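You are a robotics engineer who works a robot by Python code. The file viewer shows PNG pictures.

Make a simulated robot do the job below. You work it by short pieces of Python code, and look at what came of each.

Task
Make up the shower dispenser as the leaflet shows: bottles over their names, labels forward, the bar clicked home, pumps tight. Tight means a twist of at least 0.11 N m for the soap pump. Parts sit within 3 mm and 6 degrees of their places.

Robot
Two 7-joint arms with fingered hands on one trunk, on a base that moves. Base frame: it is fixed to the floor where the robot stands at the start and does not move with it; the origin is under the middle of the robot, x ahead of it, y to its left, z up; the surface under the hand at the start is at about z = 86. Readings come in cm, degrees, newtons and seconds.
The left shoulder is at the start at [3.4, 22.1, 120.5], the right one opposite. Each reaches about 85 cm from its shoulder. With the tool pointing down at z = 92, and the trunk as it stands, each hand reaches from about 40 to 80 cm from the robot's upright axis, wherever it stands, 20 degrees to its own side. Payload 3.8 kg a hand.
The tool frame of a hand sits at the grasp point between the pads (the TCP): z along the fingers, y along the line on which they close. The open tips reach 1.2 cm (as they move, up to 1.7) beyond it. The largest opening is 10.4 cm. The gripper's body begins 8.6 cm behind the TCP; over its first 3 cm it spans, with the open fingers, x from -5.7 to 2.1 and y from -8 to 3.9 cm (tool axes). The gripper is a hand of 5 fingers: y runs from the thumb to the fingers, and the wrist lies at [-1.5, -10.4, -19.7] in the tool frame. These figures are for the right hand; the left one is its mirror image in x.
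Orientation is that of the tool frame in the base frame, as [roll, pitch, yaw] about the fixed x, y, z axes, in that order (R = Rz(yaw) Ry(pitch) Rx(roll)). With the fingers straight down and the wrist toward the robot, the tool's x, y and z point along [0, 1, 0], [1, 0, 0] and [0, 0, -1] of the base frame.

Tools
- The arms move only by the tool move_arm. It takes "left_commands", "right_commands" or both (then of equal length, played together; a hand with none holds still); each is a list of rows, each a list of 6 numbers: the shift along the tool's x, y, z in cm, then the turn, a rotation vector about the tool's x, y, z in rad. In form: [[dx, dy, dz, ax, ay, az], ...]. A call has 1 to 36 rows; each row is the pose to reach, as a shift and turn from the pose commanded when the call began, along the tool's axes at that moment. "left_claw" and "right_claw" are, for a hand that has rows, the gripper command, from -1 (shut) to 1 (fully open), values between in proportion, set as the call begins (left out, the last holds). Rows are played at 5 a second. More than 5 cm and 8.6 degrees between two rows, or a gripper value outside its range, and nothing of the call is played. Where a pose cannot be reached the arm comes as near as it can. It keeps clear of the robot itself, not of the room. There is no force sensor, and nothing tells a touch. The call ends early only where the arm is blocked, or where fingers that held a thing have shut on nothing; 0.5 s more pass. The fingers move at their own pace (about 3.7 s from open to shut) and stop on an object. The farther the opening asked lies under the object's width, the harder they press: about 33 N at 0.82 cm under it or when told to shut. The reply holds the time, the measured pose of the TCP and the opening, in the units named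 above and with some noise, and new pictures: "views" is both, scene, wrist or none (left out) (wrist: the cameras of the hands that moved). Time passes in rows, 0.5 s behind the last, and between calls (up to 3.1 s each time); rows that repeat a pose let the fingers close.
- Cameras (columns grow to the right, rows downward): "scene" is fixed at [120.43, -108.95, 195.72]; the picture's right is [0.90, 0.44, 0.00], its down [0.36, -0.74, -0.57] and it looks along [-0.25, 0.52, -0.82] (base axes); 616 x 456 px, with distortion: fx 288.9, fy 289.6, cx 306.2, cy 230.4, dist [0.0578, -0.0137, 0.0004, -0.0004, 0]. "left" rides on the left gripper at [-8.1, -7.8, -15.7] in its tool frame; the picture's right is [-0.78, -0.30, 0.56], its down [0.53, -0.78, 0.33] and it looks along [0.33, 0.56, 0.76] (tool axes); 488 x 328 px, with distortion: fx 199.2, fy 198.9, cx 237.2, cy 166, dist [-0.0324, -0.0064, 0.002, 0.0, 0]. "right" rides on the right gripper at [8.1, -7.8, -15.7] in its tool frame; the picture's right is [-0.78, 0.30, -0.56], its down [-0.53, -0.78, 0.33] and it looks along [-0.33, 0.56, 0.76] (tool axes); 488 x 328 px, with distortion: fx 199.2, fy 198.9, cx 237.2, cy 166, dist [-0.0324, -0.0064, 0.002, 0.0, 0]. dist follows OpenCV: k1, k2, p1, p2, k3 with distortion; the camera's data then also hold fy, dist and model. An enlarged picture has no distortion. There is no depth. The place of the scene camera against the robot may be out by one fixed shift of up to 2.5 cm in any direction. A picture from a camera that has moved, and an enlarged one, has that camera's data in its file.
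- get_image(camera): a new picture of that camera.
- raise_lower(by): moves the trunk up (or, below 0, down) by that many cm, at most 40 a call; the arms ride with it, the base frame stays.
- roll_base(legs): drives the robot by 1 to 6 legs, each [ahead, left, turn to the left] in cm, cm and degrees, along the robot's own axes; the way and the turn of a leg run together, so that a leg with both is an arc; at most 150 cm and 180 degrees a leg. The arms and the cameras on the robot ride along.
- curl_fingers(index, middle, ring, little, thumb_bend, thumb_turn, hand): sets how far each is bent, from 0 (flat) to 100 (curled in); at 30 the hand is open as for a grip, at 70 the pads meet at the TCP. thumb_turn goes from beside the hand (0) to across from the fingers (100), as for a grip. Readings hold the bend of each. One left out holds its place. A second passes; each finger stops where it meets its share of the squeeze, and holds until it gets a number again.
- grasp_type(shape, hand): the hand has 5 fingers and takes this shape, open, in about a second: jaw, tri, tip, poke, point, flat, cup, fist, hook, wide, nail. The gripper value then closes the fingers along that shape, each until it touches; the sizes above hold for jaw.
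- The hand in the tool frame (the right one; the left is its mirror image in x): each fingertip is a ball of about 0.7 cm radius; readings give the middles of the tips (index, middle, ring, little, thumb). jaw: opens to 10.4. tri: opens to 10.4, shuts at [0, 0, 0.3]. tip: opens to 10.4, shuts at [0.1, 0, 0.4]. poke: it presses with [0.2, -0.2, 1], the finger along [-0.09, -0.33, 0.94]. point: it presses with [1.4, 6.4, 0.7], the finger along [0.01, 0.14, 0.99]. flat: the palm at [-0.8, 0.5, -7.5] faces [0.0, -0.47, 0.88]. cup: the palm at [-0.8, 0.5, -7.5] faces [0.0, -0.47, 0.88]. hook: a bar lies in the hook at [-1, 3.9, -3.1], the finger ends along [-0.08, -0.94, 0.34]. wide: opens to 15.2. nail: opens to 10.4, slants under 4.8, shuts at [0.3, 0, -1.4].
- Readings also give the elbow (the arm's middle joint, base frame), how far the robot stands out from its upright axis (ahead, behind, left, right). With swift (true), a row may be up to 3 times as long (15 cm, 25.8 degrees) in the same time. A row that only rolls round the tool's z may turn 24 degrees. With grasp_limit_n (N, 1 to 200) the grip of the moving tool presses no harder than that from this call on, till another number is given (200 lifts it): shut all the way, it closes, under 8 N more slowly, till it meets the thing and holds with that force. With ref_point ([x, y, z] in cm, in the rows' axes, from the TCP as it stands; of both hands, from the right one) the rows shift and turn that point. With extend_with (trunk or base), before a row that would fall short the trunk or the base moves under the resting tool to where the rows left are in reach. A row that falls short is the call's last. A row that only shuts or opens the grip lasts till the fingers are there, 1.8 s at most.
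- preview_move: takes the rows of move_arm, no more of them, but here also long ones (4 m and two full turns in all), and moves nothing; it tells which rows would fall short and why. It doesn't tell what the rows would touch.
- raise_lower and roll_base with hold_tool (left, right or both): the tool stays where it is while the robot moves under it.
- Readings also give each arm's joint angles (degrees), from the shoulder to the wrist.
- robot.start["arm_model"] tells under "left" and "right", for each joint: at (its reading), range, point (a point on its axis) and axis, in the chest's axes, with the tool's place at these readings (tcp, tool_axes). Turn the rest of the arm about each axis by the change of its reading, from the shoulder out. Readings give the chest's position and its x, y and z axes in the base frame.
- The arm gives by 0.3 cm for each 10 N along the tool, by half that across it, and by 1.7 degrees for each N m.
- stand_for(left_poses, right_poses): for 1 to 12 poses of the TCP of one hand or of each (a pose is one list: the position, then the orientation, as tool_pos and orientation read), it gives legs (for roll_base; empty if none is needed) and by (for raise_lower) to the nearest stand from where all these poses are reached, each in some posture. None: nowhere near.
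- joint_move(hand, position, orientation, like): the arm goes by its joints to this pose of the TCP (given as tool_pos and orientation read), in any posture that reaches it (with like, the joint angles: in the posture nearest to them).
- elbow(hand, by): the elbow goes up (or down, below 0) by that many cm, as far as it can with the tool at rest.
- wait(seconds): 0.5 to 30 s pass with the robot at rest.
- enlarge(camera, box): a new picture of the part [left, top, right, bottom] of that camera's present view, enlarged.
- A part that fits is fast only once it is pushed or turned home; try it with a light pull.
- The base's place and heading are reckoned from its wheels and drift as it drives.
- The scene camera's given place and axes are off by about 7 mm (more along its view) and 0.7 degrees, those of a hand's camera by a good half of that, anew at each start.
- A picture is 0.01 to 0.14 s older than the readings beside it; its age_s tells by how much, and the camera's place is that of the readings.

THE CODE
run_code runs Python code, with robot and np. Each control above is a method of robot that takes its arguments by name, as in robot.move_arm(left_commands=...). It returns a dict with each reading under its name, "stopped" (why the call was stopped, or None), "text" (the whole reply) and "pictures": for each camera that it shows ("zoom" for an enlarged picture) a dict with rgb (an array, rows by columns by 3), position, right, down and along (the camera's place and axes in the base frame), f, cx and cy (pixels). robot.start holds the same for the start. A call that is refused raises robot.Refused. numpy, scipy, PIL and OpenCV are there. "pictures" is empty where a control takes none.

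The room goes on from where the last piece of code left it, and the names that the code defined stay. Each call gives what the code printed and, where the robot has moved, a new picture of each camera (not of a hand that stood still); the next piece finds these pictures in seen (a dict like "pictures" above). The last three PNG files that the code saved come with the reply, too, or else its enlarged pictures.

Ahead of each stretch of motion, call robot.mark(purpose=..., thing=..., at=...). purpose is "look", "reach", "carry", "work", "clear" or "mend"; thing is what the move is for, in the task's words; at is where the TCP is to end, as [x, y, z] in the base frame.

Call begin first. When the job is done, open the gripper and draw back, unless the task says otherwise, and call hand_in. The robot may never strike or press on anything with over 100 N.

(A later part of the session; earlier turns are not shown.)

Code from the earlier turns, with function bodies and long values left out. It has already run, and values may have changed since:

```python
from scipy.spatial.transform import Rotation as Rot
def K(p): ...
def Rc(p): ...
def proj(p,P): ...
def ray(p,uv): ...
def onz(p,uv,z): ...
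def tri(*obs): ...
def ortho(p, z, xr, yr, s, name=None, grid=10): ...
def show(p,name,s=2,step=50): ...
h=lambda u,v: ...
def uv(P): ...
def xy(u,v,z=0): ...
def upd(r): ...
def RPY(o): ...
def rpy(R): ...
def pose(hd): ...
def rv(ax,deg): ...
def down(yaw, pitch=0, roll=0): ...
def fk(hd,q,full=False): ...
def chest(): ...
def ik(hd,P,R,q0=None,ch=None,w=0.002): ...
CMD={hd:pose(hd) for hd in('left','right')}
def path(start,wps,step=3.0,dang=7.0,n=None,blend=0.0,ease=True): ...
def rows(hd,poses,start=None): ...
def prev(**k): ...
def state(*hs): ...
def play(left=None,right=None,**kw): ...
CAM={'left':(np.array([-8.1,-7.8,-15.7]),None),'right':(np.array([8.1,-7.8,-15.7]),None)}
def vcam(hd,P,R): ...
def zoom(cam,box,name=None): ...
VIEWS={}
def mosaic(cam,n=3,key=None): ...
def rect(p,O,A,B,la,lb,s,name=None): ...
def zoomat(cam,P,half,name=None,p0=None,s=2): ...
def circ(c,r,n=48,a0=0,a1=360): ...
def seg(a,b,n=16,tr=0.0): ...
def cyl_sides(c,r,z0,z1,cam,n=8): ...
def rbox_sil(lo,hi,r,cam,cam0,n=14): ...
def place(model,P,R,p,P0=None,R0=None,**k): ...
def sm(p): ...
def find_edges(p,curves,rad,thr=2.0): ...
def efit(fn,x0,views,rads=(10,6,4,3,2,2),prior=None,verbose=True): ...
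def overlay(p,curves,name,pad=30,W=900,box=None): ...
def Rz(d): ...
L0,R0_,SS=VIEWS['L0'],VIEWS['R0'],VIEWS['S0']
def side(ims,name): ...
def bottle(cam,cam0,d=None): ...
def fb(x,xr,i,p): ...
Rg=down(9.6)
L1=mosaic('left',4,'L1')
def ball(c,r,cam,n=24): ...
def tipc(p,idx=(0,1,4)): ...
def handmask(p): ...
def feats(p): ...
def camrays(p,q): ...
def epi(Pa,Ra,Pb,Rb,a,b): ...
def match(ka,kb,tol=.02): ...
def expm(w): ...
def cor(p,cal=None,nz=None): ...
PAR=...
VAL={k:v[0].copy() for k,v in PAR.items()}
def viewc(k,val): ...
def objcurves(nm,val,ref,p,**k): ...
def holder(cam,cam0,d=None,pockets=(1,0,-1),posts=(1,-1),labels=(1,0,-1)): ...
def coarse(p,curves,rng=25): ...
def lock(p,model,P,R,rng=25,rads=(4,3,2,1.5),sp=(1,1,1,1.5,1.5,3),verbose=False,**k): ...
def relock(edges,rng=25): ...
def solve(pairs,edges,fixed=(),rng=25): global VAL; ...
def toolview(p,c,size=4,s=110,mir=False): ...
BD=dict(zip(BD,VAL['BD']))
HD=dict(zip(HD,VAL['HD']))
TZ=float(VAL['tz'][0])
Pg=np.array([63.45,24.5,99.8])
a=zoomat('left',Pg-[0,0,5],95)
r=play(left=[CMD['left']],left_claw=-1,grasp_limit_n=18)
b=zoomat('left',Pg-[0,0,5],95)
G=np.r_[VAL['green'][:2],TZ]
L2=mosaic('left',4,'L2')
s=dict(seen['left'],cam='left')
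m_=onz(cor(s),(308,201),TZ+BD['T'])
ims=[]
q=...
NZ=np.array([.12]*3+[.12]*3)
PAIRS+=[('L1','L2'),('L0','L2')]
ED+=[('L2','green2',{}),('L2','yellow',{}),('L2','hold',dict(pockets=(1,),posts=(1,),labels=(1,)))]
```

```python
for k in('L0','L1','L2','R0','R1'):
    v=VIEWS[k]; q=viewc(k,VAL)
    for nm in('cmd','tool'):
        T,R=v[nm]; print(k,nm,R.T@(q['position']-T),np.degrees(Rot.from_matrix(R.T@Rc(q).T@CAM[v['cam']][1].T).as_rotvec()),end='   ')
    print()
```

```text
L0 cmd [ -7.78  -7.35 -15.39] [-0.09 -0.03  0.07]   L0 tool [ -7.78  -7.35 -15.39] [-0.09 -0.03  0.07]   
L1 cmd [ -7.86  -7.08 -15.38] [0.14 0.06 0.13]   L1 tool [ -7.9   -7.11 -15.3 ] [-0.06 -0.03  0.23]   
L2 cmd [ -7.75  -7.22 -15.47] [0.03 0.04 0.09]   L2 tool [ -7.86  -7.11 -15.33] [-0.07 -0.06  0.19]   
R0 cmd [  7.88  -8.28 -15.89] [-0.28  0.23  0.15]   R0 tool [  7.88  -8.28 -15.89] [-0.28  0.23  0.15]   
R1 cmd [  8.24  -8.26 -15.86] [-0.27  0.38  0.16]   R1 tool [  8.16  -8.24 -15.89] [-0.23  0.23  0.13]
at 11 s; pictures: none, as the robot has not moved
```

```python
BD=dict(zip(BD,VAL['BD'])); HD=dict(zip(HD,VAL['HD'])); TZ=float(VAL['tz'][0])
Pg=np.array([61.85,18.7,99.75]); Rg=down(8.5)
robot.mark(purpose='mend',thing='shampoo bottle',at=Pg.tolist())
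r=play(left=path(CMD['left'],[(CMD['left'][0]+[-.5,-1,3.2],Rg),(Pg+[0,0,3.2],Rg),(Pg,Rg)],step=1.3,blend=1.2),left_claw=0.1)
def snap(hd,P,half=95):
    return zoomat(hd,P,half)
def neckcheck(hd,G,yaw,name='z1.png'):
    p=snap(hd,CMD[hd][0]-[0,0,5]); q=cor(p); P,R=lock(q,bottle,G,Rz(yaw),verbose=True); T,RT=CMD[hd]
    print('base',P,rpy(R),'neck in tool',RT.T@(P+R@[0,0,13.4]-T)); overlay(q,place(bottle,P,R,q),name,W=800,pad=80); return p,P,R
G=np.r_[VAL['green2'][:2],TZ]
neckcheck('left',G,8.5);
```

```text
left pos [61.75 18.92 99.81] uv [56.25 31.74 99.81] err [-0.1   0.22  0.06] [0.1  0.01 0.1 ] gap 5.62 q [70.6, 39.2, -58.4, 90.4, 42.3, -81.5, 50.4] elbow [26.11, 38.65, 111.77]
t 13.3 base [-0.02, 0.06, -0.0] chest [-0.46, -0.05, 120.81] out [68.5, 36.8, 46.5, 48.8]
fit: n 366 inl 0.87 med 0.21
base [61.88 18.73 85.92] [ 0.08 -0.05  8.41] neck in tool [0.   0.02 0.43]
at 13 s; pictures: scene, left, z1.png
```

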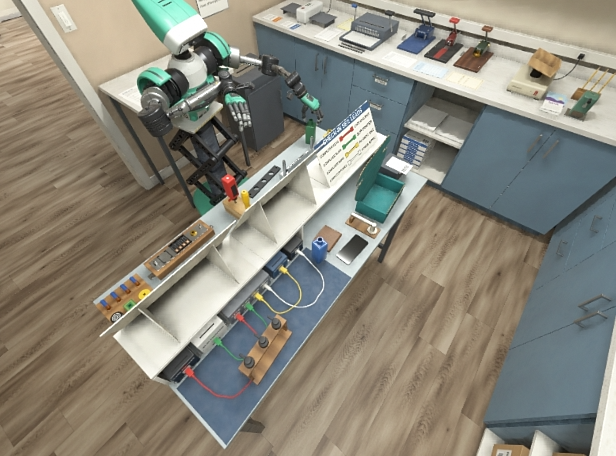

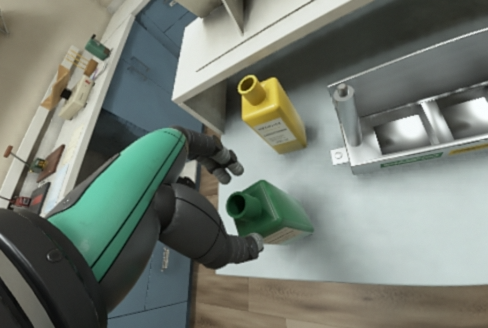

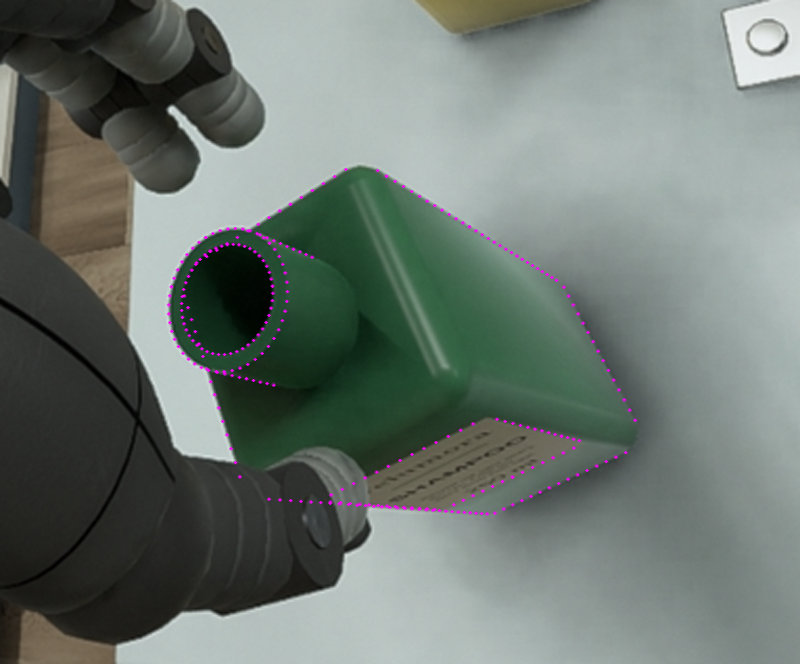

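```python
robot.mark(purpose='reach',thing='shampoo bottle',at=Pg.tolist())
r=play(left=[CMD['left']],left_claw=-1,grasp_limit_n=18); print(r['left_fingertips'],r['left_bend'])
p,Pb,Rb=neckcheck('left',G,8.5);
```

```text
left pos [61.75 18.91 99.85] uv [56.25 31.73 99.85] err [-0.1   0.21  0.1 ] [-0.   0.   0.1] gap 1.33 q [70.6, 39.2, -58.4, 90.5, 42.3, -81.5, 50.4] elbow [26.35, 38.57, 112.12]
t 15.8 base [-0.02, 0.06, -0.0] chest [-0.47, -0.05, 120.81] out [66.8, 36.8, 46.5, 48.8]
[[-0.93, 1.1, 0.34], [0.88, 1.08, 0.41], [2.49, -0.73, -5.98], [3.57, -0.64, -6.6], [0.06, -2.05, 0.25]] [66.0, 68.0, 98.0, 99.0, 62.0, 100.0]
fit: n 367 inl 0.86 med 0.2
base [61.83 18.78 85.99] [0.38 0.41 7.8 ] neck in tool [-0.    0.09  0.36]
at 16 s; pictures: scene, left, z1.png
```

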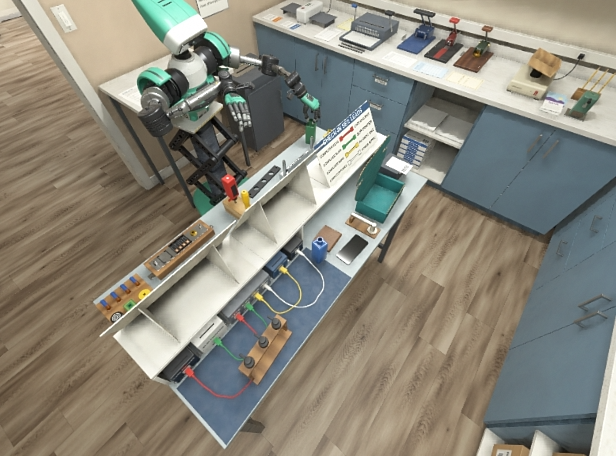

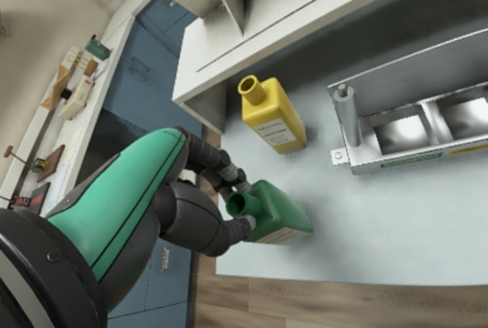

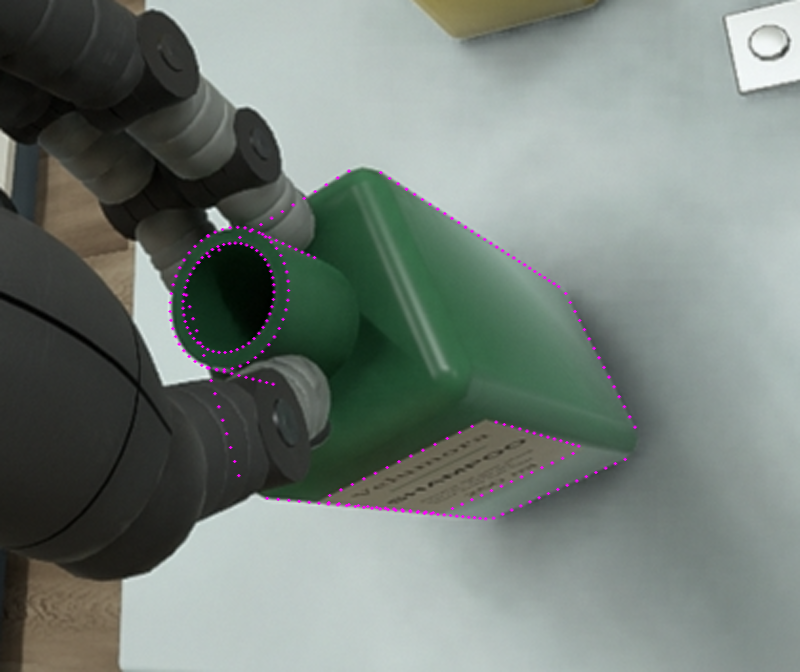

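```python
HO=np.r_[VAL['hold'][:2],TZ]; HY=float(VAL['hold'][2])
def hp(a,b,c): return HO+Rz(HY)@np.array([a,b,c],float)
def inhand(hd,P,R):
    T,RT=CMD[hd]; return RT.T@(P-T),RT.T@R
def toolfor(ih,P,R):
    RT=R@ih[1].T; return P-RT@ih[0],RT
IH=inhand('left',np.r_[Pb[:2],TZ],Rb)
tg=toolfor(IH,hp(-.15,HD['pitch'],HD['h']+1.0),Rz(HY))
robot.mark(purpose='carry',thing='shampoo bottle',at=(tg[0]-[0,0,4]).tolist())
w1=(CMD['left'][0]+[0,0,4],CMD['left'][1]); w2=toolfor(IH,hp(-7.5,HD['pitch'],HD['h']+2),Rz(HY))
pl=path(CMD['left'],[w1,w2,tg],step=2.0,dang=4,blend=2.5); print(len(pl))
r=play(left=pl); print(r['left_fingertips'])
L3=mosaic('left',4,'L3'); q=cor(L3)
T,RT=CMD['left']; Pb,Rb=lock(q,bottle,T+RT@IH[0],RT@IH[1],verbose=True); Ph,Rh=lock(q,holder,HO,Rz(HY),verbose=True,pockets=(0,-1),posts=(-1,))
print(Ph-HO,rpy(Rh),'rel',Rh.T@(Pb-Ph),rpy(Rh.T@Rb))
overlay(q,place(bottle,Pb,Rb,q)+place(holder,Ph,Rh,q),'z1.png',W=1400)
s3=zoomat('scene',hp(0,0,12),52,'z2.png')
```

```text
17
left pos [ 66.68   2.28 104.5 ] uv [ 64.63  16.55 104.5 ] err [-0.1   0.08  0.11] [-0.25 -0.14 -0.11] gap 1.13 q [81.6, 12.8, -59.9, 64.2, 46.3, -75.2, 31.8] elbow [32.16, 25.69, 115.28]
t 19.8 base [-0.02, 0.06, -0.0] chest [-0.63, -0.02, 120.9] out [72.0, 36.8, 34.1, 48.8]
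[[-0.94, 0.98, 0.33], [0.89, 1.01, 0.37], [2.51, -0.51, -6.59], [3.72, -0.48, -7.14], [0.06, -2.05, 0.25]]
fit: n 295 inl 0.83 med 0.15
fit: n 285 inl 0.93 med 0.02
[-0.01 -0.02  0.02] [  0.04  -0.09 -12.4 ] rel [-0.19  6.63  4.6 ] [0.76 0.2  1.42]
at 20 s; pictures: scene, left, z1.png, z2.png
```

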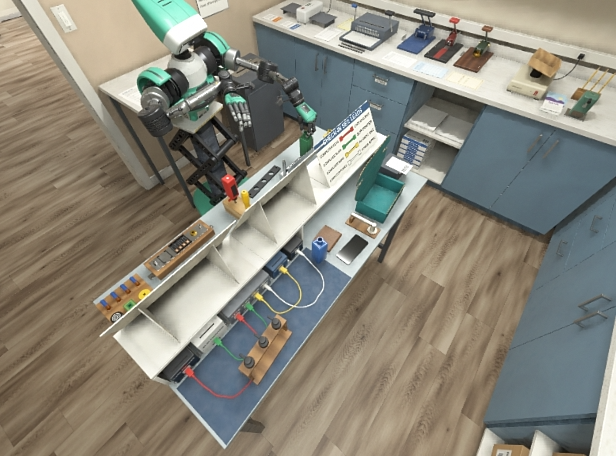

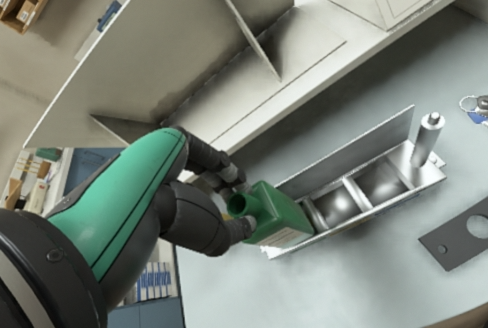

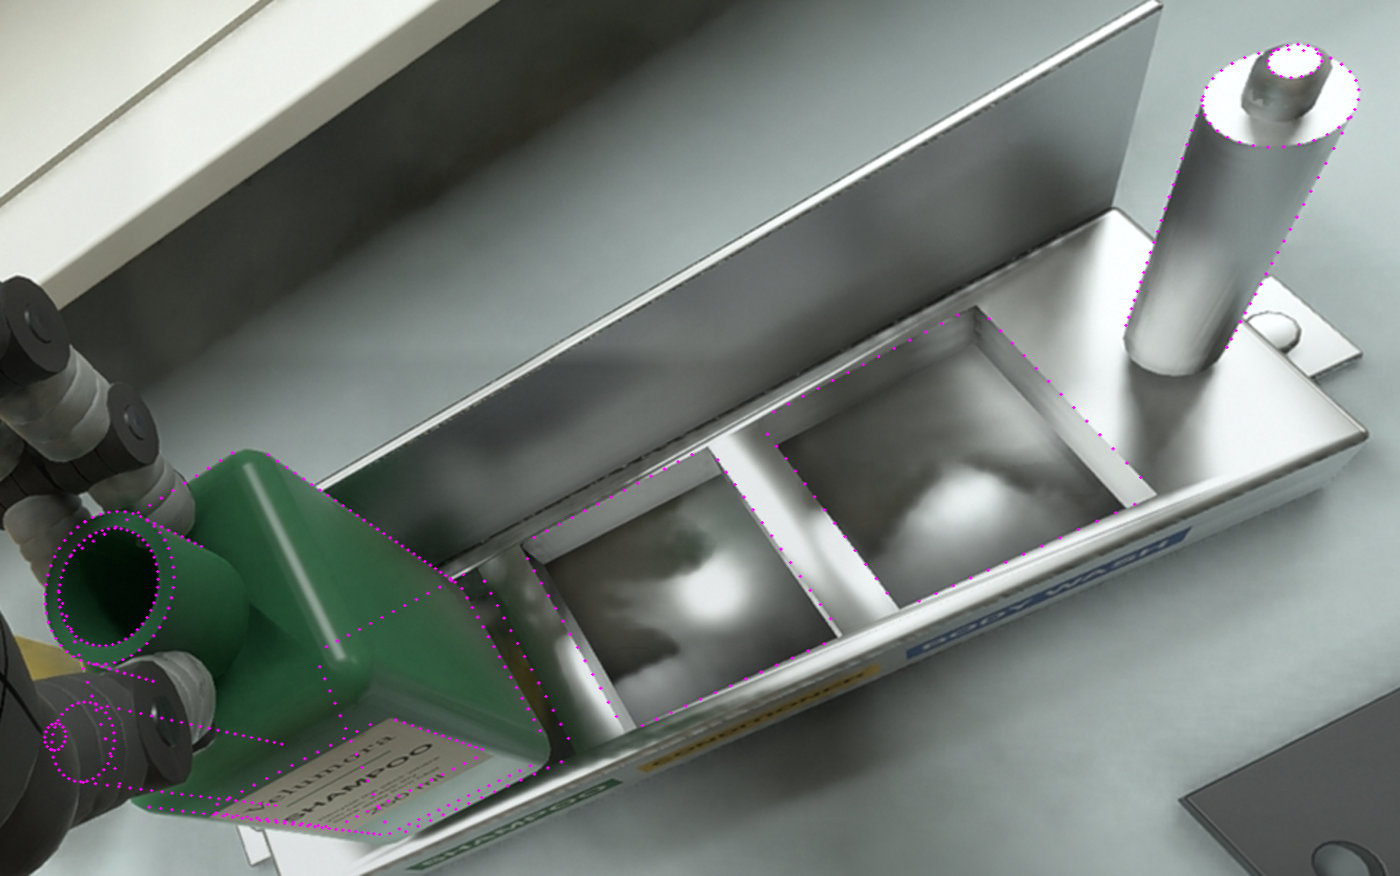

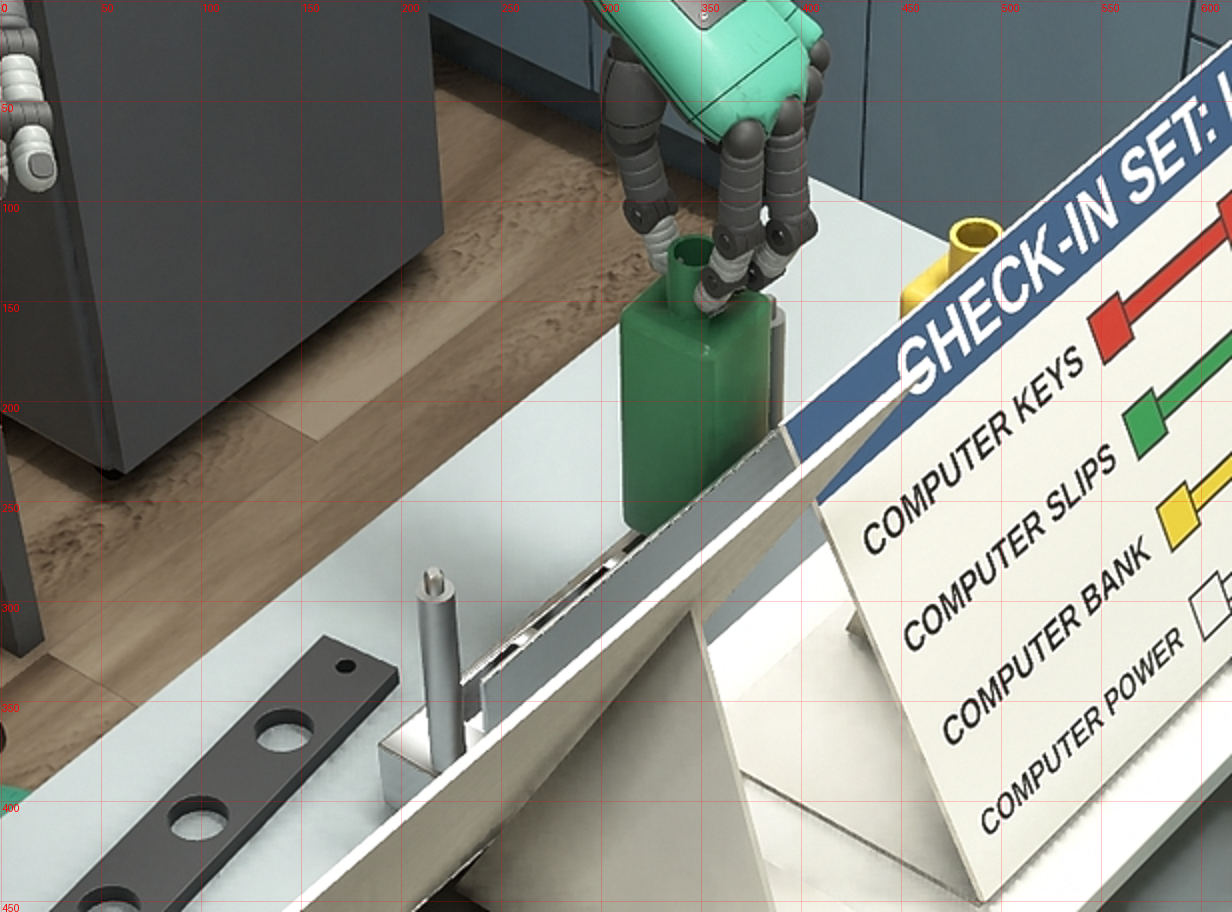

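```python
match('L2','L3'); match('L0','L3'); match('L3','R0')
PAIRS+=[('L2','L3'),('L0','L3'),('L3','R0'),('S0','L0')]
ED+=[('L3','hold',dict(pockets=(0,-1),posts=(-1,))),('S0','green',{}),('S0','hold',dict(pockets=()))]
solve(PAIRS,ED)
BD=dict(zip(BD,VAL['BD'])); HD=dict(zip(HD,VAL['HD'])); TZ=float(VAL['tz'][0]); HO=np.r_[VAL['hold'][:2],TZ]; HY=float(VAL['hold'][2])
def fit6(views,model,P,R,rads=(4,3,2,1.5,1.5),sp=(1,1,1,2,2,4),**k):
    ps=lambda x:(P+x[:3],expm(x[3:])@R)
    return ps(efit(lambda x,xr,i,p:place(model,*ps(x),p,*ps(xr),**k),np.zeros(6),views,rads,np.array(sp,float)))
q=cor(L3); zz=zoomat('left',hp(0,6.4,11),60); zz['nz']=L3['nz']; qz=cor(zz); qs=cor(s3)
Pb,Rb=lock(q,bottle,T+RT@IH[0],RT@IH[1]); 
for vs in([q],[qz],[qz,qs]):
    P,R=fit6(vs,bottle,Pb,Rb); print(Rz(HY).T@(P-HO),rpy(Rz(HY).T@R))
overlay(qz,place(bottle,P,R,qz)+place(holder,HO,Rz(HY),qz,pockets=(1,),posts=(),labels=(1,)),'z1.png',W=1100)
overlay(qs,place(bottle,P,R,qs)+place(holder,HO,Rz(HY),qs,pockets=()),'z2.png',W=900);
```

```text
L2 L3 232 103 64
L0 L3 210 57 36
L3 R0 113 21 14
L0 green [ 0.12  0.03 -0.32] [-0.04  0.43  0.02]
L1 green [-0.01 -0.02  0.06] [ 0.03 -0.03 -0.02]
L0 yellow [ 0.05 -0.03 -0.07] [-0.1   0.1  -0.02]
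L0 hold [-0.    0.01  0.01] [ 0.01 -0.06  0.03]
L1 yellow [ 0.01 -0.   -0.01] [-0.   -0.02  0.06]
L1 hold [-0.    0.02  0.04] [ 0.02 -0.03  0.06]
R0 yellow [-0.03 -0.03  0.06] [-0.01 -0.02 -0.16]
R0 hold [ 0.    0.   -0.01] [0.01 0.01 0.01]
L2 green2 [-0.03 -0.01  0.02] [-0.04  0.12 -0.25]
L2 yellow [-0.01  0.    0.  ] [ 0.01 -0.01 -0.04]
L2 hold [ 0.01 -0.01 -0.01] [0.   0.02 0.06]
L3 hold [-0.01 -0.02  0.02] [ 0.02 -0.09  0.09]
S0 green [-0.23 -0.58 -0.29] [-0.29 -0.13 -0.23]
S0 hold [-0.31 -0.37 -0.5 ] [ 0.52  0.23 -0.16]
med 0.24788781285467443
tz [85.84] +- [0.24]
green [63.45 24.51  9.75] +- [0.16 0.18 0.17]
yellow [ 74.78  14.42 -13.27] +- [0.17 0.18 0.14]
hold [ 65.64  -4.13 -12.49] +- [0.15 0.16 0.13]
BD [ 2.51 12.13  0.7  14.59  1.2   0.93  1.91  4.   10.04] +- 
HD [12.5   3.24  3.64  2.58  6.42 11.23  0.8  13.29  0.26 14.26 11.2   2.9   1.34  2.7 ] +- 
cal_left [-0.29 -0.09  0.77  0.06  0.04  0.03] +- [0.18 0.14 0.18 0.09 0.07 0.11]
cal_right [ 0.11  0.34 -0.42  0.19  0.03  0.34] +- [0.15 0.18 0.17 0.11 0.1  0.1 ]
cal_scene [ 0.1  -1.14  0.37 -0.17  0.1   0.08] +- [0.35 0.34 0.48 0.07 0.08 0.11]
nz_L0 [ 0.07 -0.    0.02 -0.01 -0.07 -0.01] +- 
nz_L1 [-0.03  0.14 -0.09 -0.04  0.06  0.03] +- 
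nz_R0 [-0.05 -0.08 -0.01  0.   -0.01  0.01] +- 
nz_R1 [-0.    0.03 -0.01  0.01 -0.1   0.03] +- 
green2 [61.86 18.68  8.47] +- [0.16 0.17 0.16]
nz_L2 [-0.01 -0.1   0.1   0.03 -0.02  0.  ] +- 
nz_L3 [ 0.03  0.   -0.02 -0.    0.05 -0.04] +- 
L0 L1 [-0.2  -0.    0.37]
L0 R0 [-0.17  0.    0.22]
L1 R0 [-0.26 -0.02  0.48]
R0 R1 [-0.23 -0.02  0.27]
S0 L0 [-0.15 -0.01  0.18]
S0 L1 [-0.27  0.31  4.67]
S0 R0 [-14.92   0.08  19.  ]
L1 L2 [-0.23 -0.    0.23]
L0 L2 [-0.24 -0.01  0.3 ]
L2 L3 [-1.63  0.03  2.04]
L0 L3 [-13.55  -1.62   7.17]
L3 R0 [-2.85 -0.    2.77]
fit: n 348 inl 0.81 med 0.24
[-0.45  6.52  4.78] [0.73 0.86 2.54]
fit: n 354 inl 0.82 med 0.22
[-0.45  6.53  4.79] [0.76 0.82 2.5 ]
fit: n 544 inl 0.76 med 0.25
[-0.45  6.53  4.76] [0.71 0.87 2.49]
at 20 s; pictures: z1.png, z2.png
```

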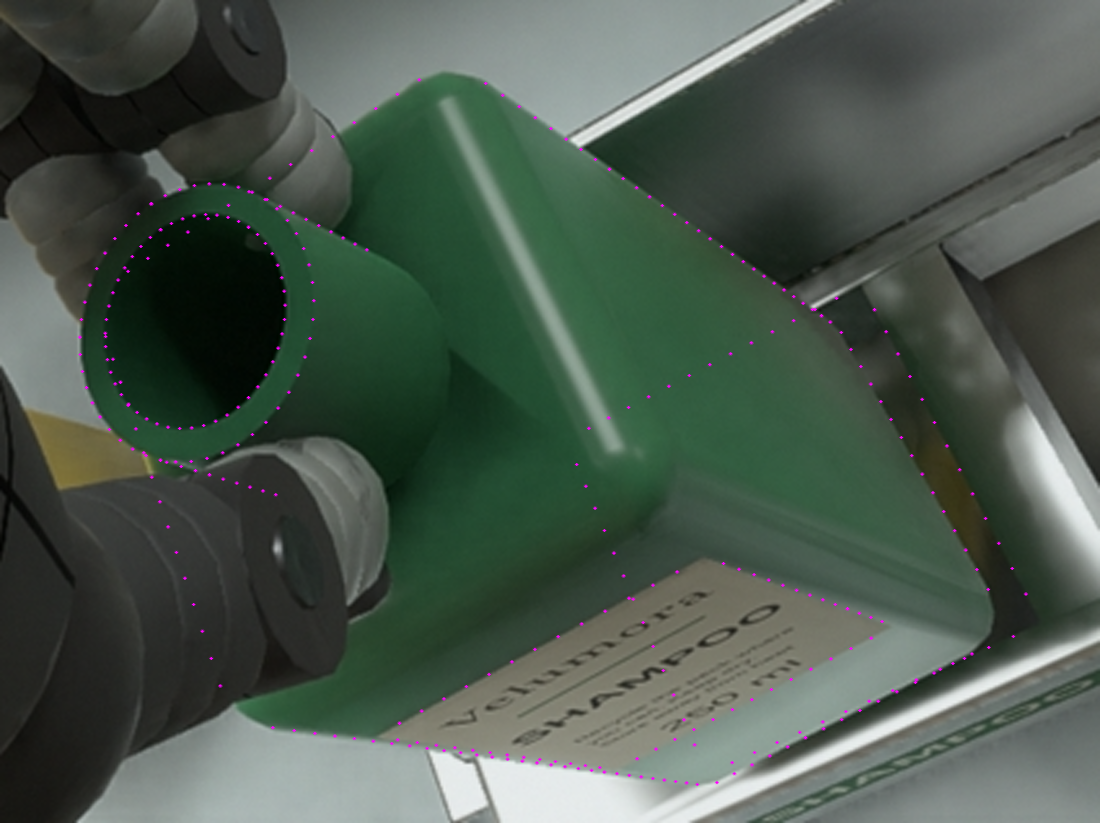

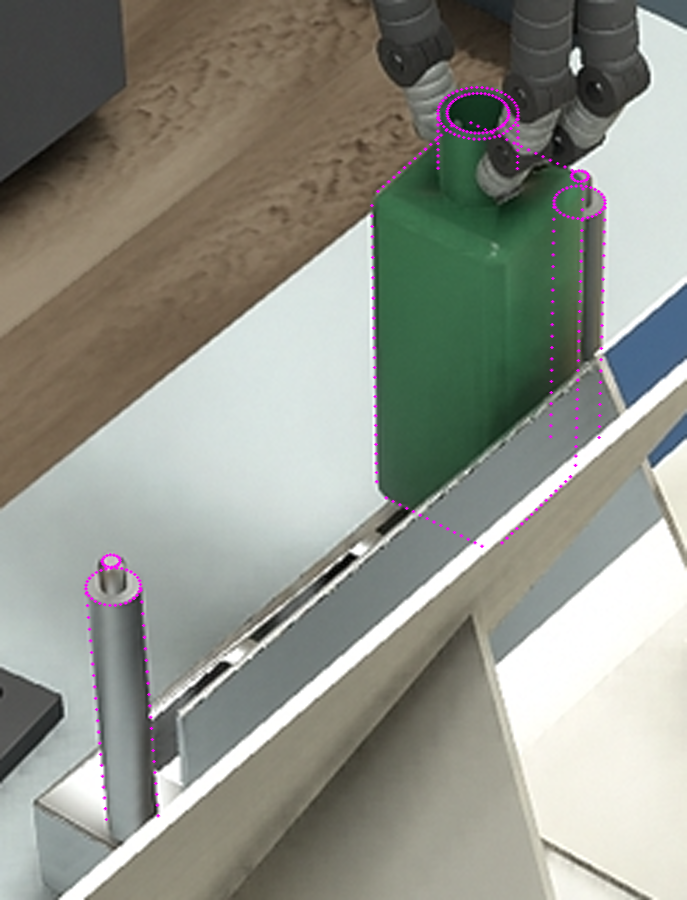

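```python
def resid(p,curves,rad=3):
    e=find_edges(p,curves,rad); r=((proj(p,np.vstack(curves))-e[0])*e[1]).sum(1); i=0; out=[]
    for c in curves:
        x=r[i:i+len(c)].copy(); x[~e[2][i:i+len(c)]]=np.nan; i+=len(c); out.append(x)
    return out
A=(hp(-0.19,6.63,4.6),Rz(HY)@RPY([.76,.2,1.42])); Bs=(P,R)
np.set_printoptions(precision=1,linewidth=200)
for S in(A,Bs):
    cs=place(bottle,*S,qz)
    for c,x in zip(cs,resid(qz,cs)): print((S[1].T@(c.mean(0)-S[0])),x[::max(1,len(x)//12)])
    cs=place(bottle,*S,qs); print('scene')
    for c,x in zip(cs,resid(qs,cs)): print((S[1].T@(c.mean(0)-S[0])),x[::max(1,len(x)//12)])
    print()
cs=place(holder,HO,Rz(HY),qs,pockets=())
for c,x in zip(cs,resid(qs,cs)): print(x[::max(1,len(x)//12)])
np.set_printoptions(precision=2)
overlay(qz,place(bottle,*A,qz),'z1.png',W=1100);
```

```text
[-0.  -2.5  0.6] [-3.  -2.7 -2.2 -2.2 -2.  -1.7 -1.7 -1.5 -1.5 -1.2 -1.  -3.2 -0.5 -0.5  0.5]
[-0.   2.4 11.8] [-0.5  nan  nan  3.   2.7  nan  nan  nan -1.2  nan -3.2  1.7  nan  3.   0.2]
[-2.5 -0.   0.6] [-3. nan nan nan nan nan nan nan nan nan nan nan nan nan nan]
[ 2.4  0.  11.8] [ 1.   1.2  1.   1.2  2.  -0.7  nan  1.   1.   nan  0.2  nan  nan  nan -0.7]
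[-2.4  2.1  6.1] [ nan  nan  nan  nan  nan  nan  nan -1.5  nan  nan  nan  0.2  nan  nan  nan]
[ 2.1 -2.4  6.1] [ 1.   0.7  0.2  0.5  0.2  0.5  0.2  0.2 -0.2 -0.2 -0.5  0.   0.2 -0.2  0. ]
[ 0.   0.  14.6] [ 0.5  0.7  0.2  0.   0.   0.7 -2.5  0.   nan -0.2 -1.  -0.2  0.2]
[ 0.   0.  14.6] [-0.5 -0.5 -0.5 -1.  -1.  -1.  -0.7 -0.2 -0.2 -0.2 -0.7 -0.2 -0.5]
[ 0.7 -1.  13.5] [ 0.   0.  -0.2  0.   0.  -0.2 -0.2  1.5 -0.5]
[-0.9  0.8 13.5] [ nan  nan  nan  nan  nan -0.5  1.   1.  -1. ]
[-2.5 -0.   4. ] [ nan  nan  nan -0.2 -0.7 -0.2  nan -1.  -0.2  0.  -0.5 -2.7 -2.2]
[-2.5  1.9  7. ] [-3.  -3.2  nan  nan -0.2  0.2  nan  nan  nan -3.2  nan  nan  0.5]
[-2.5 -0.  10. ] [ nan  nan  nan  nan  nan  nan  nan  nan  nan -3.2 -3.  -2.7 -2.7]
[-2.5 -1.9  7. ] [ 0.2  0.2  0.2  0.  -0.2 -0.2 -0.5  0.2  1.2  1.5  1.5  1.7  2. ]
scene
[ 0.  -2.3  0.2] [ 0.2 -1.5 -2.2  1.7 -1.7  1.7  nan  nan  nan  nan  nan -1.7 -0.5 -2.2 -1. ]
[ 0.   2.3 11.9] [-2.  -0.2  0.2  1.2  0.7 -0.5 -1.7 -1.5  0.2 -2.2  0.5 -0.2  0.   0.5  1. ]
[-2.4  0.  11.9] [0.7 1.  1.  1.  1.2 1.5 1.5 1.5 1.5 1.7 2.  2.  2.5 0.7 3.2]
[2.4 0.  0.3] [nan nan nan nan nan nan nan nan nan 3.2 3.2 3.2 3.2 2.7 3. ]
[-2.4 -2.2  6.1] [2.  2.  2.7 2.5 2.2 2.2 2.  1.7 1.7 2.2 2.  2.  1.7 1.5 1.2]
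[2.4 2.2 6.1] [ 0.2  2.2  nan  nan  nan  nan -3.2  1.7  1.   1.   1.2  1.2  1.5  2.5 -1.2]
[ 0.   0.  14.6] [-2.5  2.   nan  1.2  0.2  0.  -2.  -0.7 -1.2  nan  nan  2.2 -2.5]
[ 0.   0.  14.6] [ nan  nan  0.2 -1.  -1.7 -2.  -2.  -1.   2.7  1.2  1.7  2.   3.2]
[ 1.   0.7 13.5] [-2.7  nan  1.   2.   3.   nan  nan  0.   1.2]
[-1.  -0.7 13.5] [ 1.7  1.7  1.7  1.7 -0.2  0.5  0.7  0.5  0.5]

[-0.  -2.5  0.6] [ 0.  -0.2  0.   0.   0.   0.2  0.2  0.2  0.2  0.2  0.2  0.2 -0.2  0.5  0.2]
[-0.   2.4 11.8] [ 1.7  nan  nan  nan  2.5  nan  nan -0.5 -2.  -1.   nan  0.   2.2  2.2  0.5]
[-2.5 -0.   0.6] [-0.7 -0.2 -0.2 -0.2 -0.2 -0.2 -0.2  0.  -0.2 -0.2 -0.2  0.   0.2 -0.7 -0.7]
[ 2.4  0.  11.8] [ 0.5  0.7  0.2  0.5  0.5 -0.7  2.5  nan -1.   nan -2.5  nan  nan  nan -2.5]
[-2.4  2.2  6.1] [ 0.7  nan  1.   0.7  0.7  0.7  0.5  0.7  0.5  3.   0.   0.  -0.5 -0.2  0. ]
[ 2.1 -2.4  6.1] [ 0.  -0.5 -1.  -0.5 -0.7 -0.5 -0.5 -0.7 -0.7 -0.7 -0.7 -3.   0.  -0.2 -0.2]
[ 0.  -0.  14.6] [ 0.5  0.5  0.5  0.5  0.7 -1.5 -2.2  0.2  0.   0.  -0.2  0.   0. ]
[ 0.  -0.  14.6] [-0.5 -0.2 -0.2 -0.2 -0.2 -0.5 -0.2 -0.2 -0.2 -0.2 -0.5  0.  -0.5]
[ 0.7 -1.  13.5] [-0.2 -0.2 -0.2 -0.2  0.   0.   0.   2.2 -0.2]
[-0.9  0.8 13.5] [ nan  nan  nan  nan  nan -1.5  0.   0.2  0.2]
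[-2.5 -0.   4. ] [ 0.   0.   0.   0.2  nan  nan  0.5 -2.5 -2.7 -2.7 -2.7  0.5  0.5]
[-2.5  1.9  7. ] [2.2 2.2 2.  2.  1.7 2.2 2.2 2.2 1.  nan 2.2 1.7 2. ]
[-2.5 -0.  10. ] [-0.5 -0.5 -0.2 -0.2 -0.2 -0.2 -0.2  0.   0.   0.   0.   0.  -0.5]
[-2.5 -1.9  7. ] [-0.2 -0.2 -0.2 -0.2  0.   0.   0.5  2.   2.   2.2  2.2  2.7  2.5]
scene
[-0.  -2.3  0.2] [ 0.2  0.   0.5 -0.5  2.  -2.2  1.5  nan  nan  nan  nan  nan -1.7 -1.2  nan]
[ 0.   2.3 11.9] [-3.2 -2.7 -1.   3.   0.7  0.2 -1.  -2.2 -2.2  0.2 -3.2 -0.5 -1.   1.2 -0.2]
[-2.4 -0.  11.8] [-1.2 -1.2 -1.2 -1.2 -1.  -1.2 -1.  -1.  -1.2 -1.  -0.7 -0.2  0.5  nan  0.5]
[2.4 0.  0.3] [ 1.2  1.2  1.   0.7  0.7  0.5  0.5  0.2  0.2  0.2 -0.2  0.  -0.2 -0.5 -0.5]
[-2.4 -2.2  6.1] [-0.5  0.2  0.   0.  -0.2 -0.2 -0.2 -0.5 -0.5  0.2  0.   0.   0.  -0.2 -0.5]
[2.4 2.2 6.1] [ nan -2.2  nan  nan  2.   0.7 -0.7 -1.2 -1.2 -1.  -1.  -0.7 -0.5 -0.2 -3. ]
[ 0.  -0.  14.6] [ nan  1.7  2.7  2.   1.7  2.   0.2  0.7 -0.5  nan  2.5  2.7  nan]
[ 0.  -0.  14.6] [ 2.   2.7  2.  -0.2 -0.2 -0.2  0.   0.5  0.5  0.2  0.5  0.2  2.5]
[ 1.   0.7 13.5] [-1.5  2.7 -0.2  1.5  1.7  nan  nan -0.2  0.7]
[-1.  -0.7 13.5] [ 0.2  0.2  0.2  0.2 -1.7 -0.7 -0.7 -0.7 -0.7]

[ 1.7 -3.   nan  nan  nan -1.7 -0.5 -1.7  0.5  0.5  0.5  0.   0.   0.   0.   0.2  0.2  0.5  0.5 -0.2 -0.2]
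[ nan  nan  2.7  nan -0.2  nan  1.7  1.7  nan  nan  nan  nan  nan  nan -0.7  nan -0.7 -0.7  nan -0.5 -0.2]
[-2.2 -0.5  0.   0.   0.  -3.   nan  1.  -3.  -2.5  nan  3.2  0.   nan -0.2  0.2 -2. ]
[-2.5 -2.  -0.7  0.   0.2  0.2  0.  -3.  -2.7 -1.7  2.7  2.2  3.   nan  nan  nan  0.5]
[ 0.2  0.   0.   0.2  0.2  1.   0.7  0.5  0.   0.5 -0.5  0.  -0.2  0.2  0.   0.  -0.2  0.2  0.  -0.2  1.5]
[ 0.  -0.2 -0.5  0.  -0.5 -0.5 -0.2 -0.2  0.  -0.2 -0.5 -0.5 -0.2 -0.5  0.  -0.2 -0.5 -0.2 -0.5 -0.7  0. ]
[ 0.2  0.2  0.2  nan  1.5  0.7  0.5 -2.7  3.   nan  nan  0.7  0.5  0.2  0.   0.2  0.2]
[ 0.2  0.2  0.   0.5  0.7  0.   0.  -0.2  1.7  1.2  0.5  0.2 -0.5 -0.7 -0.7 -0.5 -1.5]
at 20 s; pictures: z1.png
```

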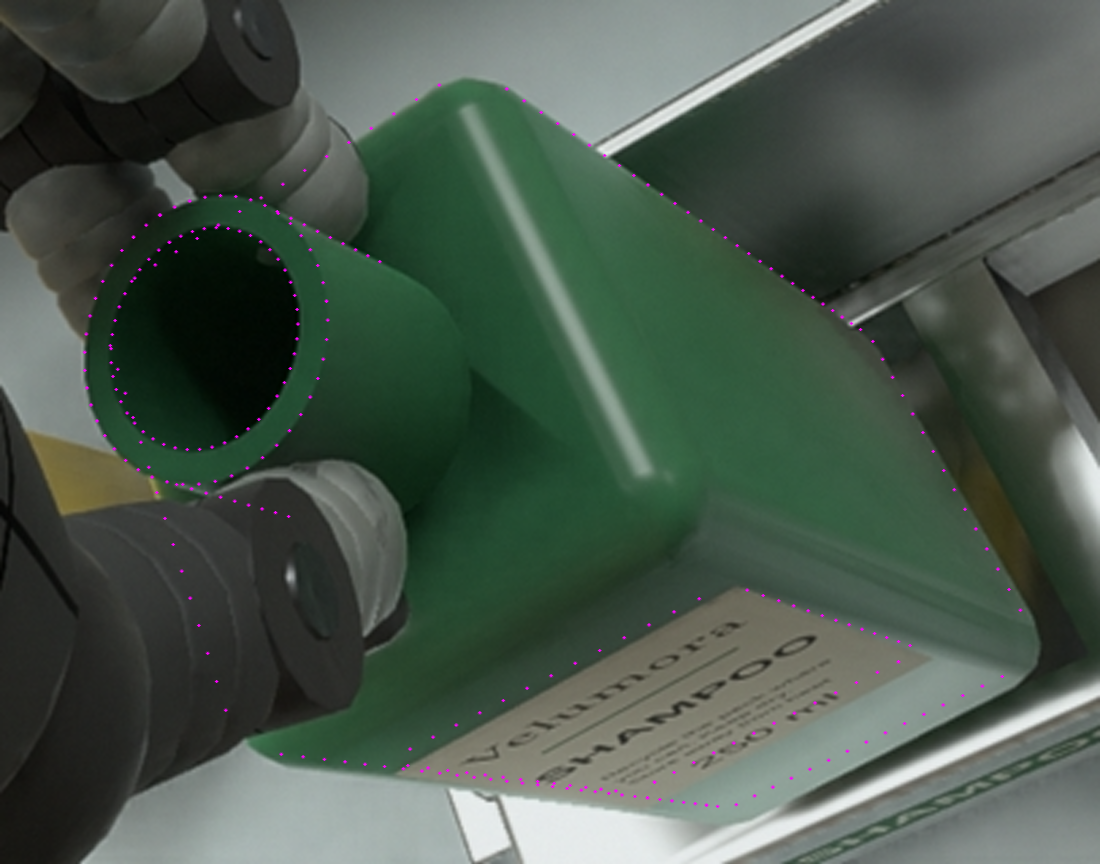

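```python
def score(p,cs):
    r=np.concatenate(resid(p,cs,3)); return np.nansum(np.exp(-.5*(r/.8)**2))/len(r)
def mlock(p,model,P,R,piv=(0,0,13.4),n=8,sd=(.7,.7,1.5),seed=0,**k):
    rg=np.random.default_rng(seed); best=[]; piv=np.array(piv,float)
    for i in range(n):
        R1=expm(rg.normal(size=3)*sd*(i>1))@R; P1=P+R@piv-R1@piv
        S=lock(p,model,P1,R1,rads=((12,8,5,3,2,1.5),(5,3,2,1.5))[i%2],**k)
        best.append((score(p,place(model,*S,p,**{a:b for a,b in k.items() if a not in('rng','sp')})),i,S))
    best.sort(key=lambda t:-t[0]); print('scores',np.array([b[0] for b in best])); return best[0][2]
def over_pocket(hd,ih,k,hk,key):
    M=mosaic(hd,4,key); q=cor(M); T,RT=CMD[hd]
    Pb,Rb=mlock(q,bottle,T+RT@ih[0],RT@ih[1]); Ph,Rh=mlock(q,holder,HO,Rz(HY),piv=(0,0,4),n=4,sd=(.2,.2,.2),sp=(.3,.3,.3,.2,.2,.2),**hk)
    rel=Rh.T@(Pb-Ph); Rr=Rh.T@Rb
    print('holder',Ph-HO,rpy(Rh),'| bottle rel',rel-[0,k*HD['pitch'],0],rpy(Rr))
    overlay(q,place(bottle,Pb,Rb,q)+place(holder,Ph,Rh,q,**hk),'z1.png',W=1300)
    return HO+Rz(HY)@rel,Rz(HY)@Rr
IH=inhand('left',P,R)
tg=toolfor(IH,hp(0,HD['pitch'],HD['h']+.35),Rz(HY))
r=play(left=path(CMD['left'],[tg],n=3)); print(r['left_fingertips'])
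P,R=over_pocket('left',IH,1,dict(pockets=(0,-1),posts=(-1,)),'L4')
```

```text
left pos [ 66.93   2.24 103.77] uv [ 64.89  16.56 103.77] err [-0.09  0.04  0.14] [-0.2   0.16  0.08] gap 1.13 q [80.3, 13.6, -59.4, 64.4, 47.3, -72.9, 29.4] elbow [31.8, 26.5, 114.52]
t 20.8 base [-0.02, 0.06, -0.0] chest [-0.62, -0.03, 120.9] out [72.2, 36.8, 34.5, 48.8]
[[-0.94, 0.98, 0.33], [0.89, 1.01, 0.37], [2.51, -0.51, -6.59], [3.72, -0.48, -7.14], [0.06, -2.05, 0.25]]
scores [0.69 0.69 0.69 0.69 0.68 0.68 0.68 0.68]
scores [0.86 0.86 0.85 0.85]
holder [-0.06 -0.15  0.13] [ -0.01  -0.1  -12.46] | bottle rel [-0.1   0.04  3.97] [0.11 0.26 0.32]
at 21 s; pictures: scene, left, z1.png
```

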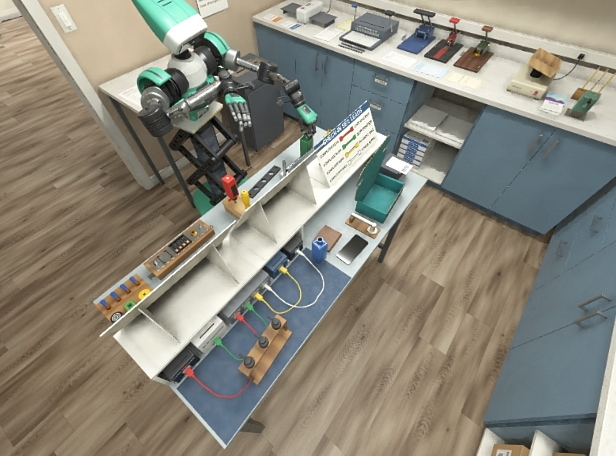

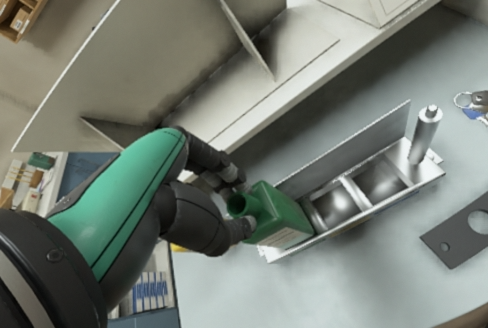

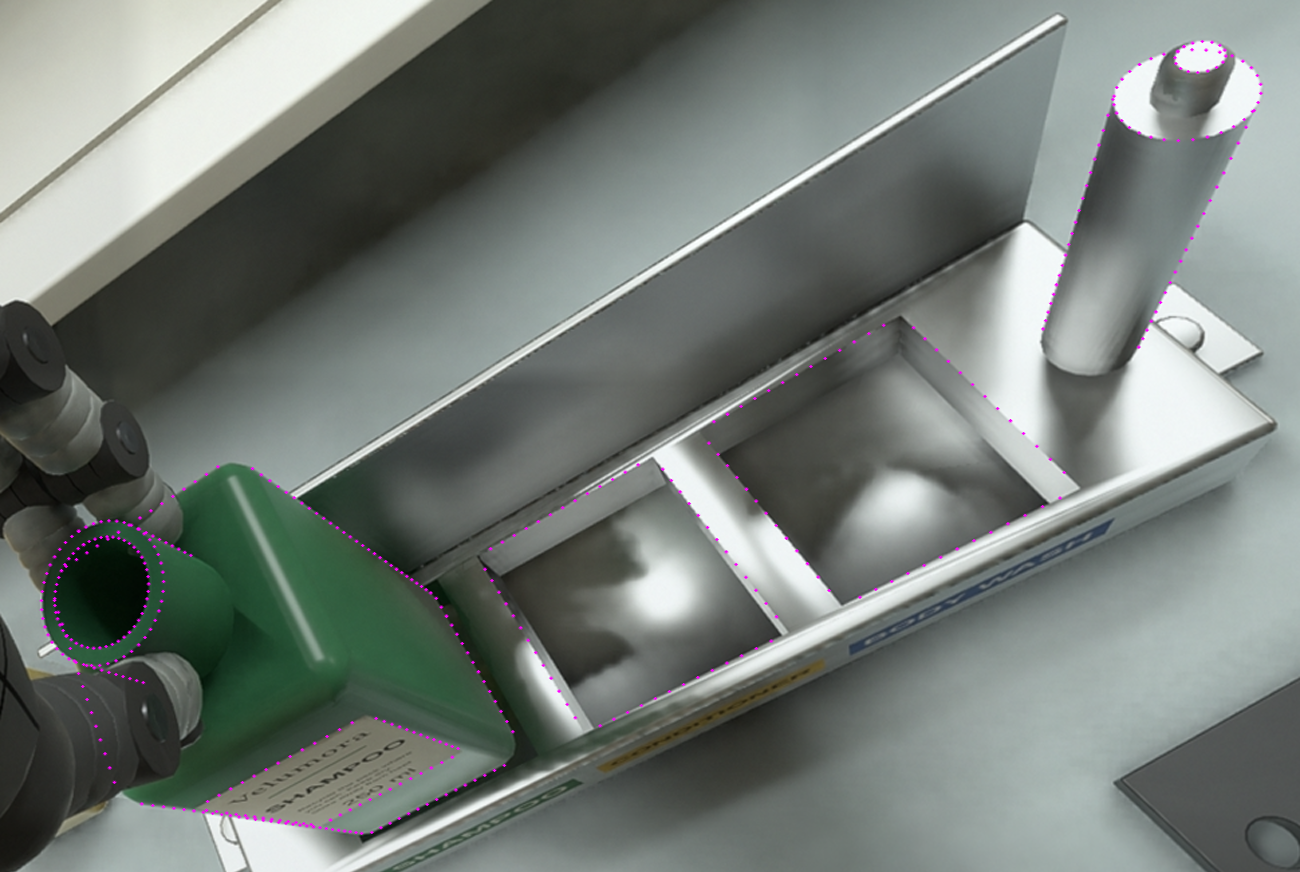

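```python
pw=HD['pw']
def ff(x,xr,i,p): return [seg(hp(pw,k*HD['pitch']-2,x[0]),hp(pw,k*HD['pitch']+2,x[0]),20) for k in([1],[1,0,-1])[i]]+[seg(hp(0,k*HD['pitch']-pw,x[0]),hp(2.2,k*HD['pitch']-pw,x[0]),20) for k in([1],[1,0,-1])[i]]
FL=float(efit(ff,[1.1],[cor(L1),cor(L0)],rads=(6,4,2,2))[0]); print('floor',FL)
assert .6<FL<1.6
IH=inhand('left',P,R)
a=toolfor(IH,hp(0,HD['pitch'],HD['h']+.15),Rz(HY)); b=toolfor(IH,hp(0,HD['pitch'],HD['h']-.7),Rz(HY))
r=play(left=[a]+path(a,[b],n=3)); print(r['left_fingertips'])
P,R=over_pocket('left',IH,1,dict(pockets=(0,-1),posts=(-1,)),None)
```

```text
fit: n 165 inl 0.93 med 0.24
floor 1.269013623263057
left pos [ 67.     2.09 102.75] uv [ 64.99  16.43 102.75] err [-0.05 -0.08  0.15] [ 0.25 -0.1   0.01] gap 1.28 q [79.3, 13.8, -59.8, 64.8, 46.6, -71.7, 29.2] elbow [31.69, 26.41, 113.95]
t 22.1 base [-0.02, 0.06, -0.0] chest [-0.62, -0.03, 120.9] out [72.2, 36.8, 34.6, 48.8]
[[-0.94, 0.98, 0.33], [0.89, 1.01, 0.37], [2.51, -0.51, -6.59], [3.72, -0.48, -7.14], [0.06, -2.05, 0.25]]
scores [0.68 0.68 0.68 0.67 0.67 0.67 0.67 0.67]
scores [0.86 0.86 0.86 0.85]
holder [-0.03 -0.17 -0.08] [ -0.13  -0.09 -12.44] | bottle rel [-0.04  0.05  3.03] [ 0.31  0.2  -0.17]
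at 22 s; pictures: scene, left, z1.png
```

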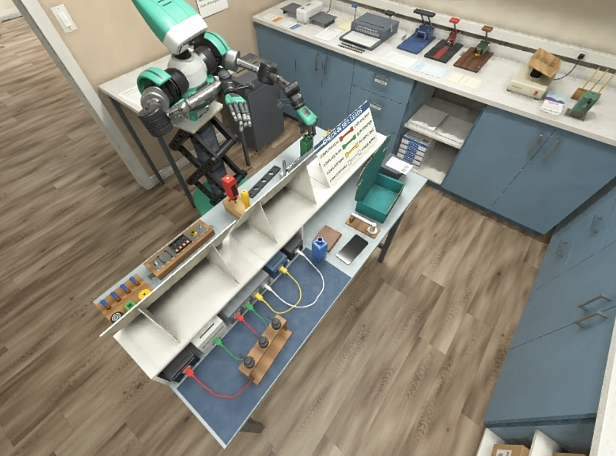

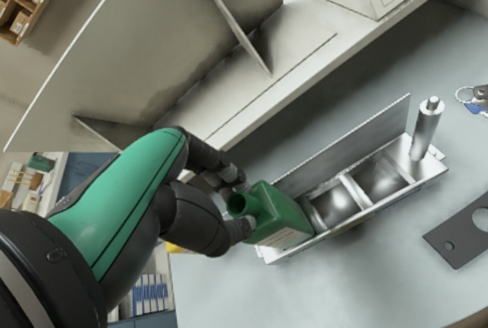

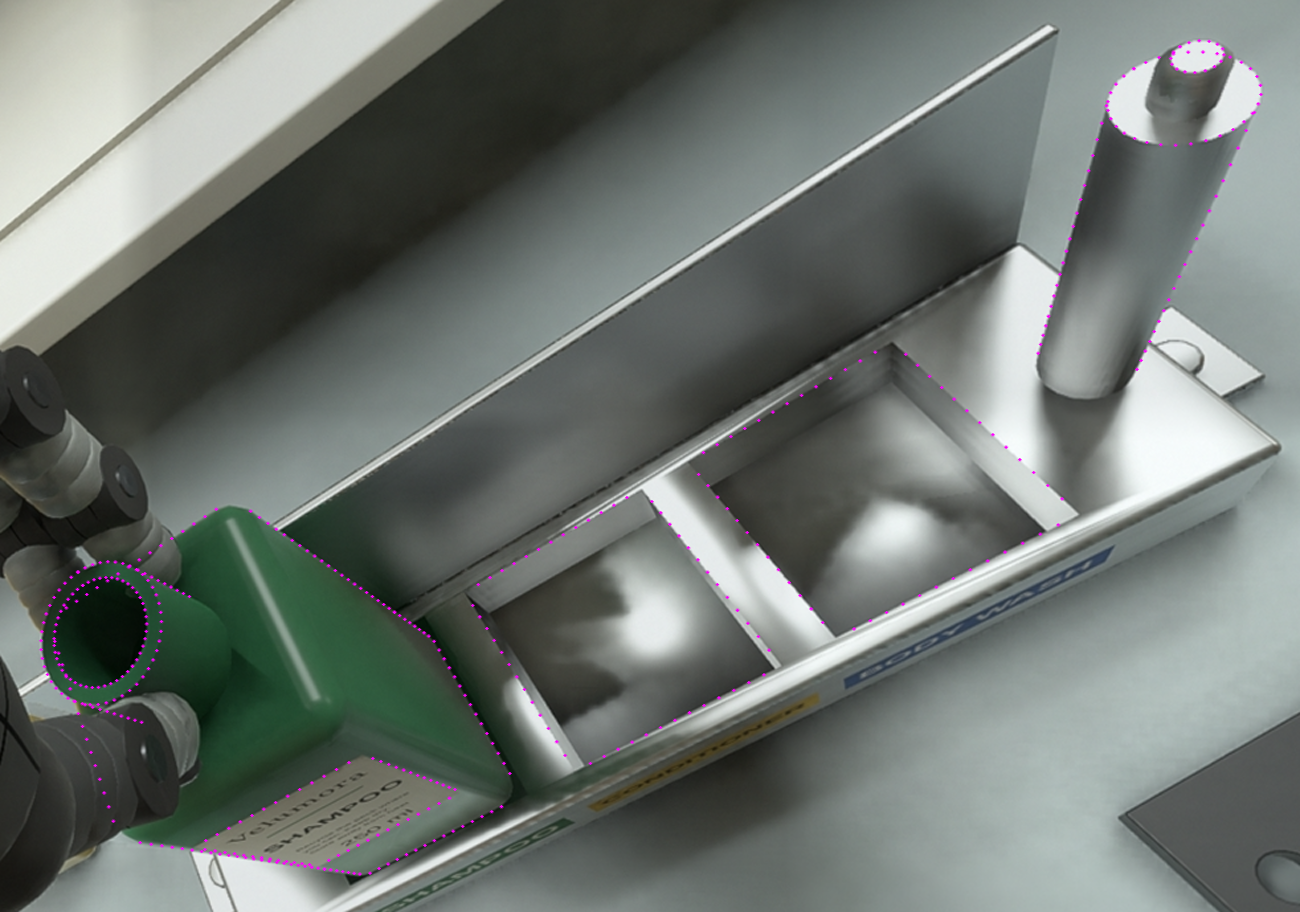

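```python
b=toolfor(IH,hp(0,HD['pitch'],FL-.2),Rz(HY))
r=play(left=path(CMD['left'],[b],n=4)); print(r['left_fingertips'])
P,R=over_pocket('left',IH,1,dict(pockets=(0,-1),posts=(-1,)),None)
```

```text
left pos [ 67.     2.1  100.91] uv [ 64.99  16.44 100.91] err [-0.05 -0.07  0.19] [ 0.25 -0.1   0.01] gap 1.21 q [78.6, 14.4, -61.7, 64.7, 47.0, -69.5, 30.0] elbow [31.78, 26.83, 113.58]
t 23.4 base [-0.02, 0.06, -0.0] chest [-0.41, -0.04, 120.65] out [72.3, 36.8, 34.8, 48.8]
[[-0.94, 0.98, 0.33], [0.89, 1.01, 0.37], [2.51, -0.51, -6.59], [3.72, -0.48, -7.14], [-0.04, -2.04, 0.32]]
scores [0.64 0.63 0.63 0.63 0.63 0.63 0.63 0.63]
scores [0.86 0.86 0.86 0.85]
holder [0.18 0.04 0.07] [ -0.08  -0.15 -12.42] | bottle rel [-0.01  0.01  1.28] [-0.01  0.36 -0.14]
at 23 s; pictures: scene, left, z1.png
```

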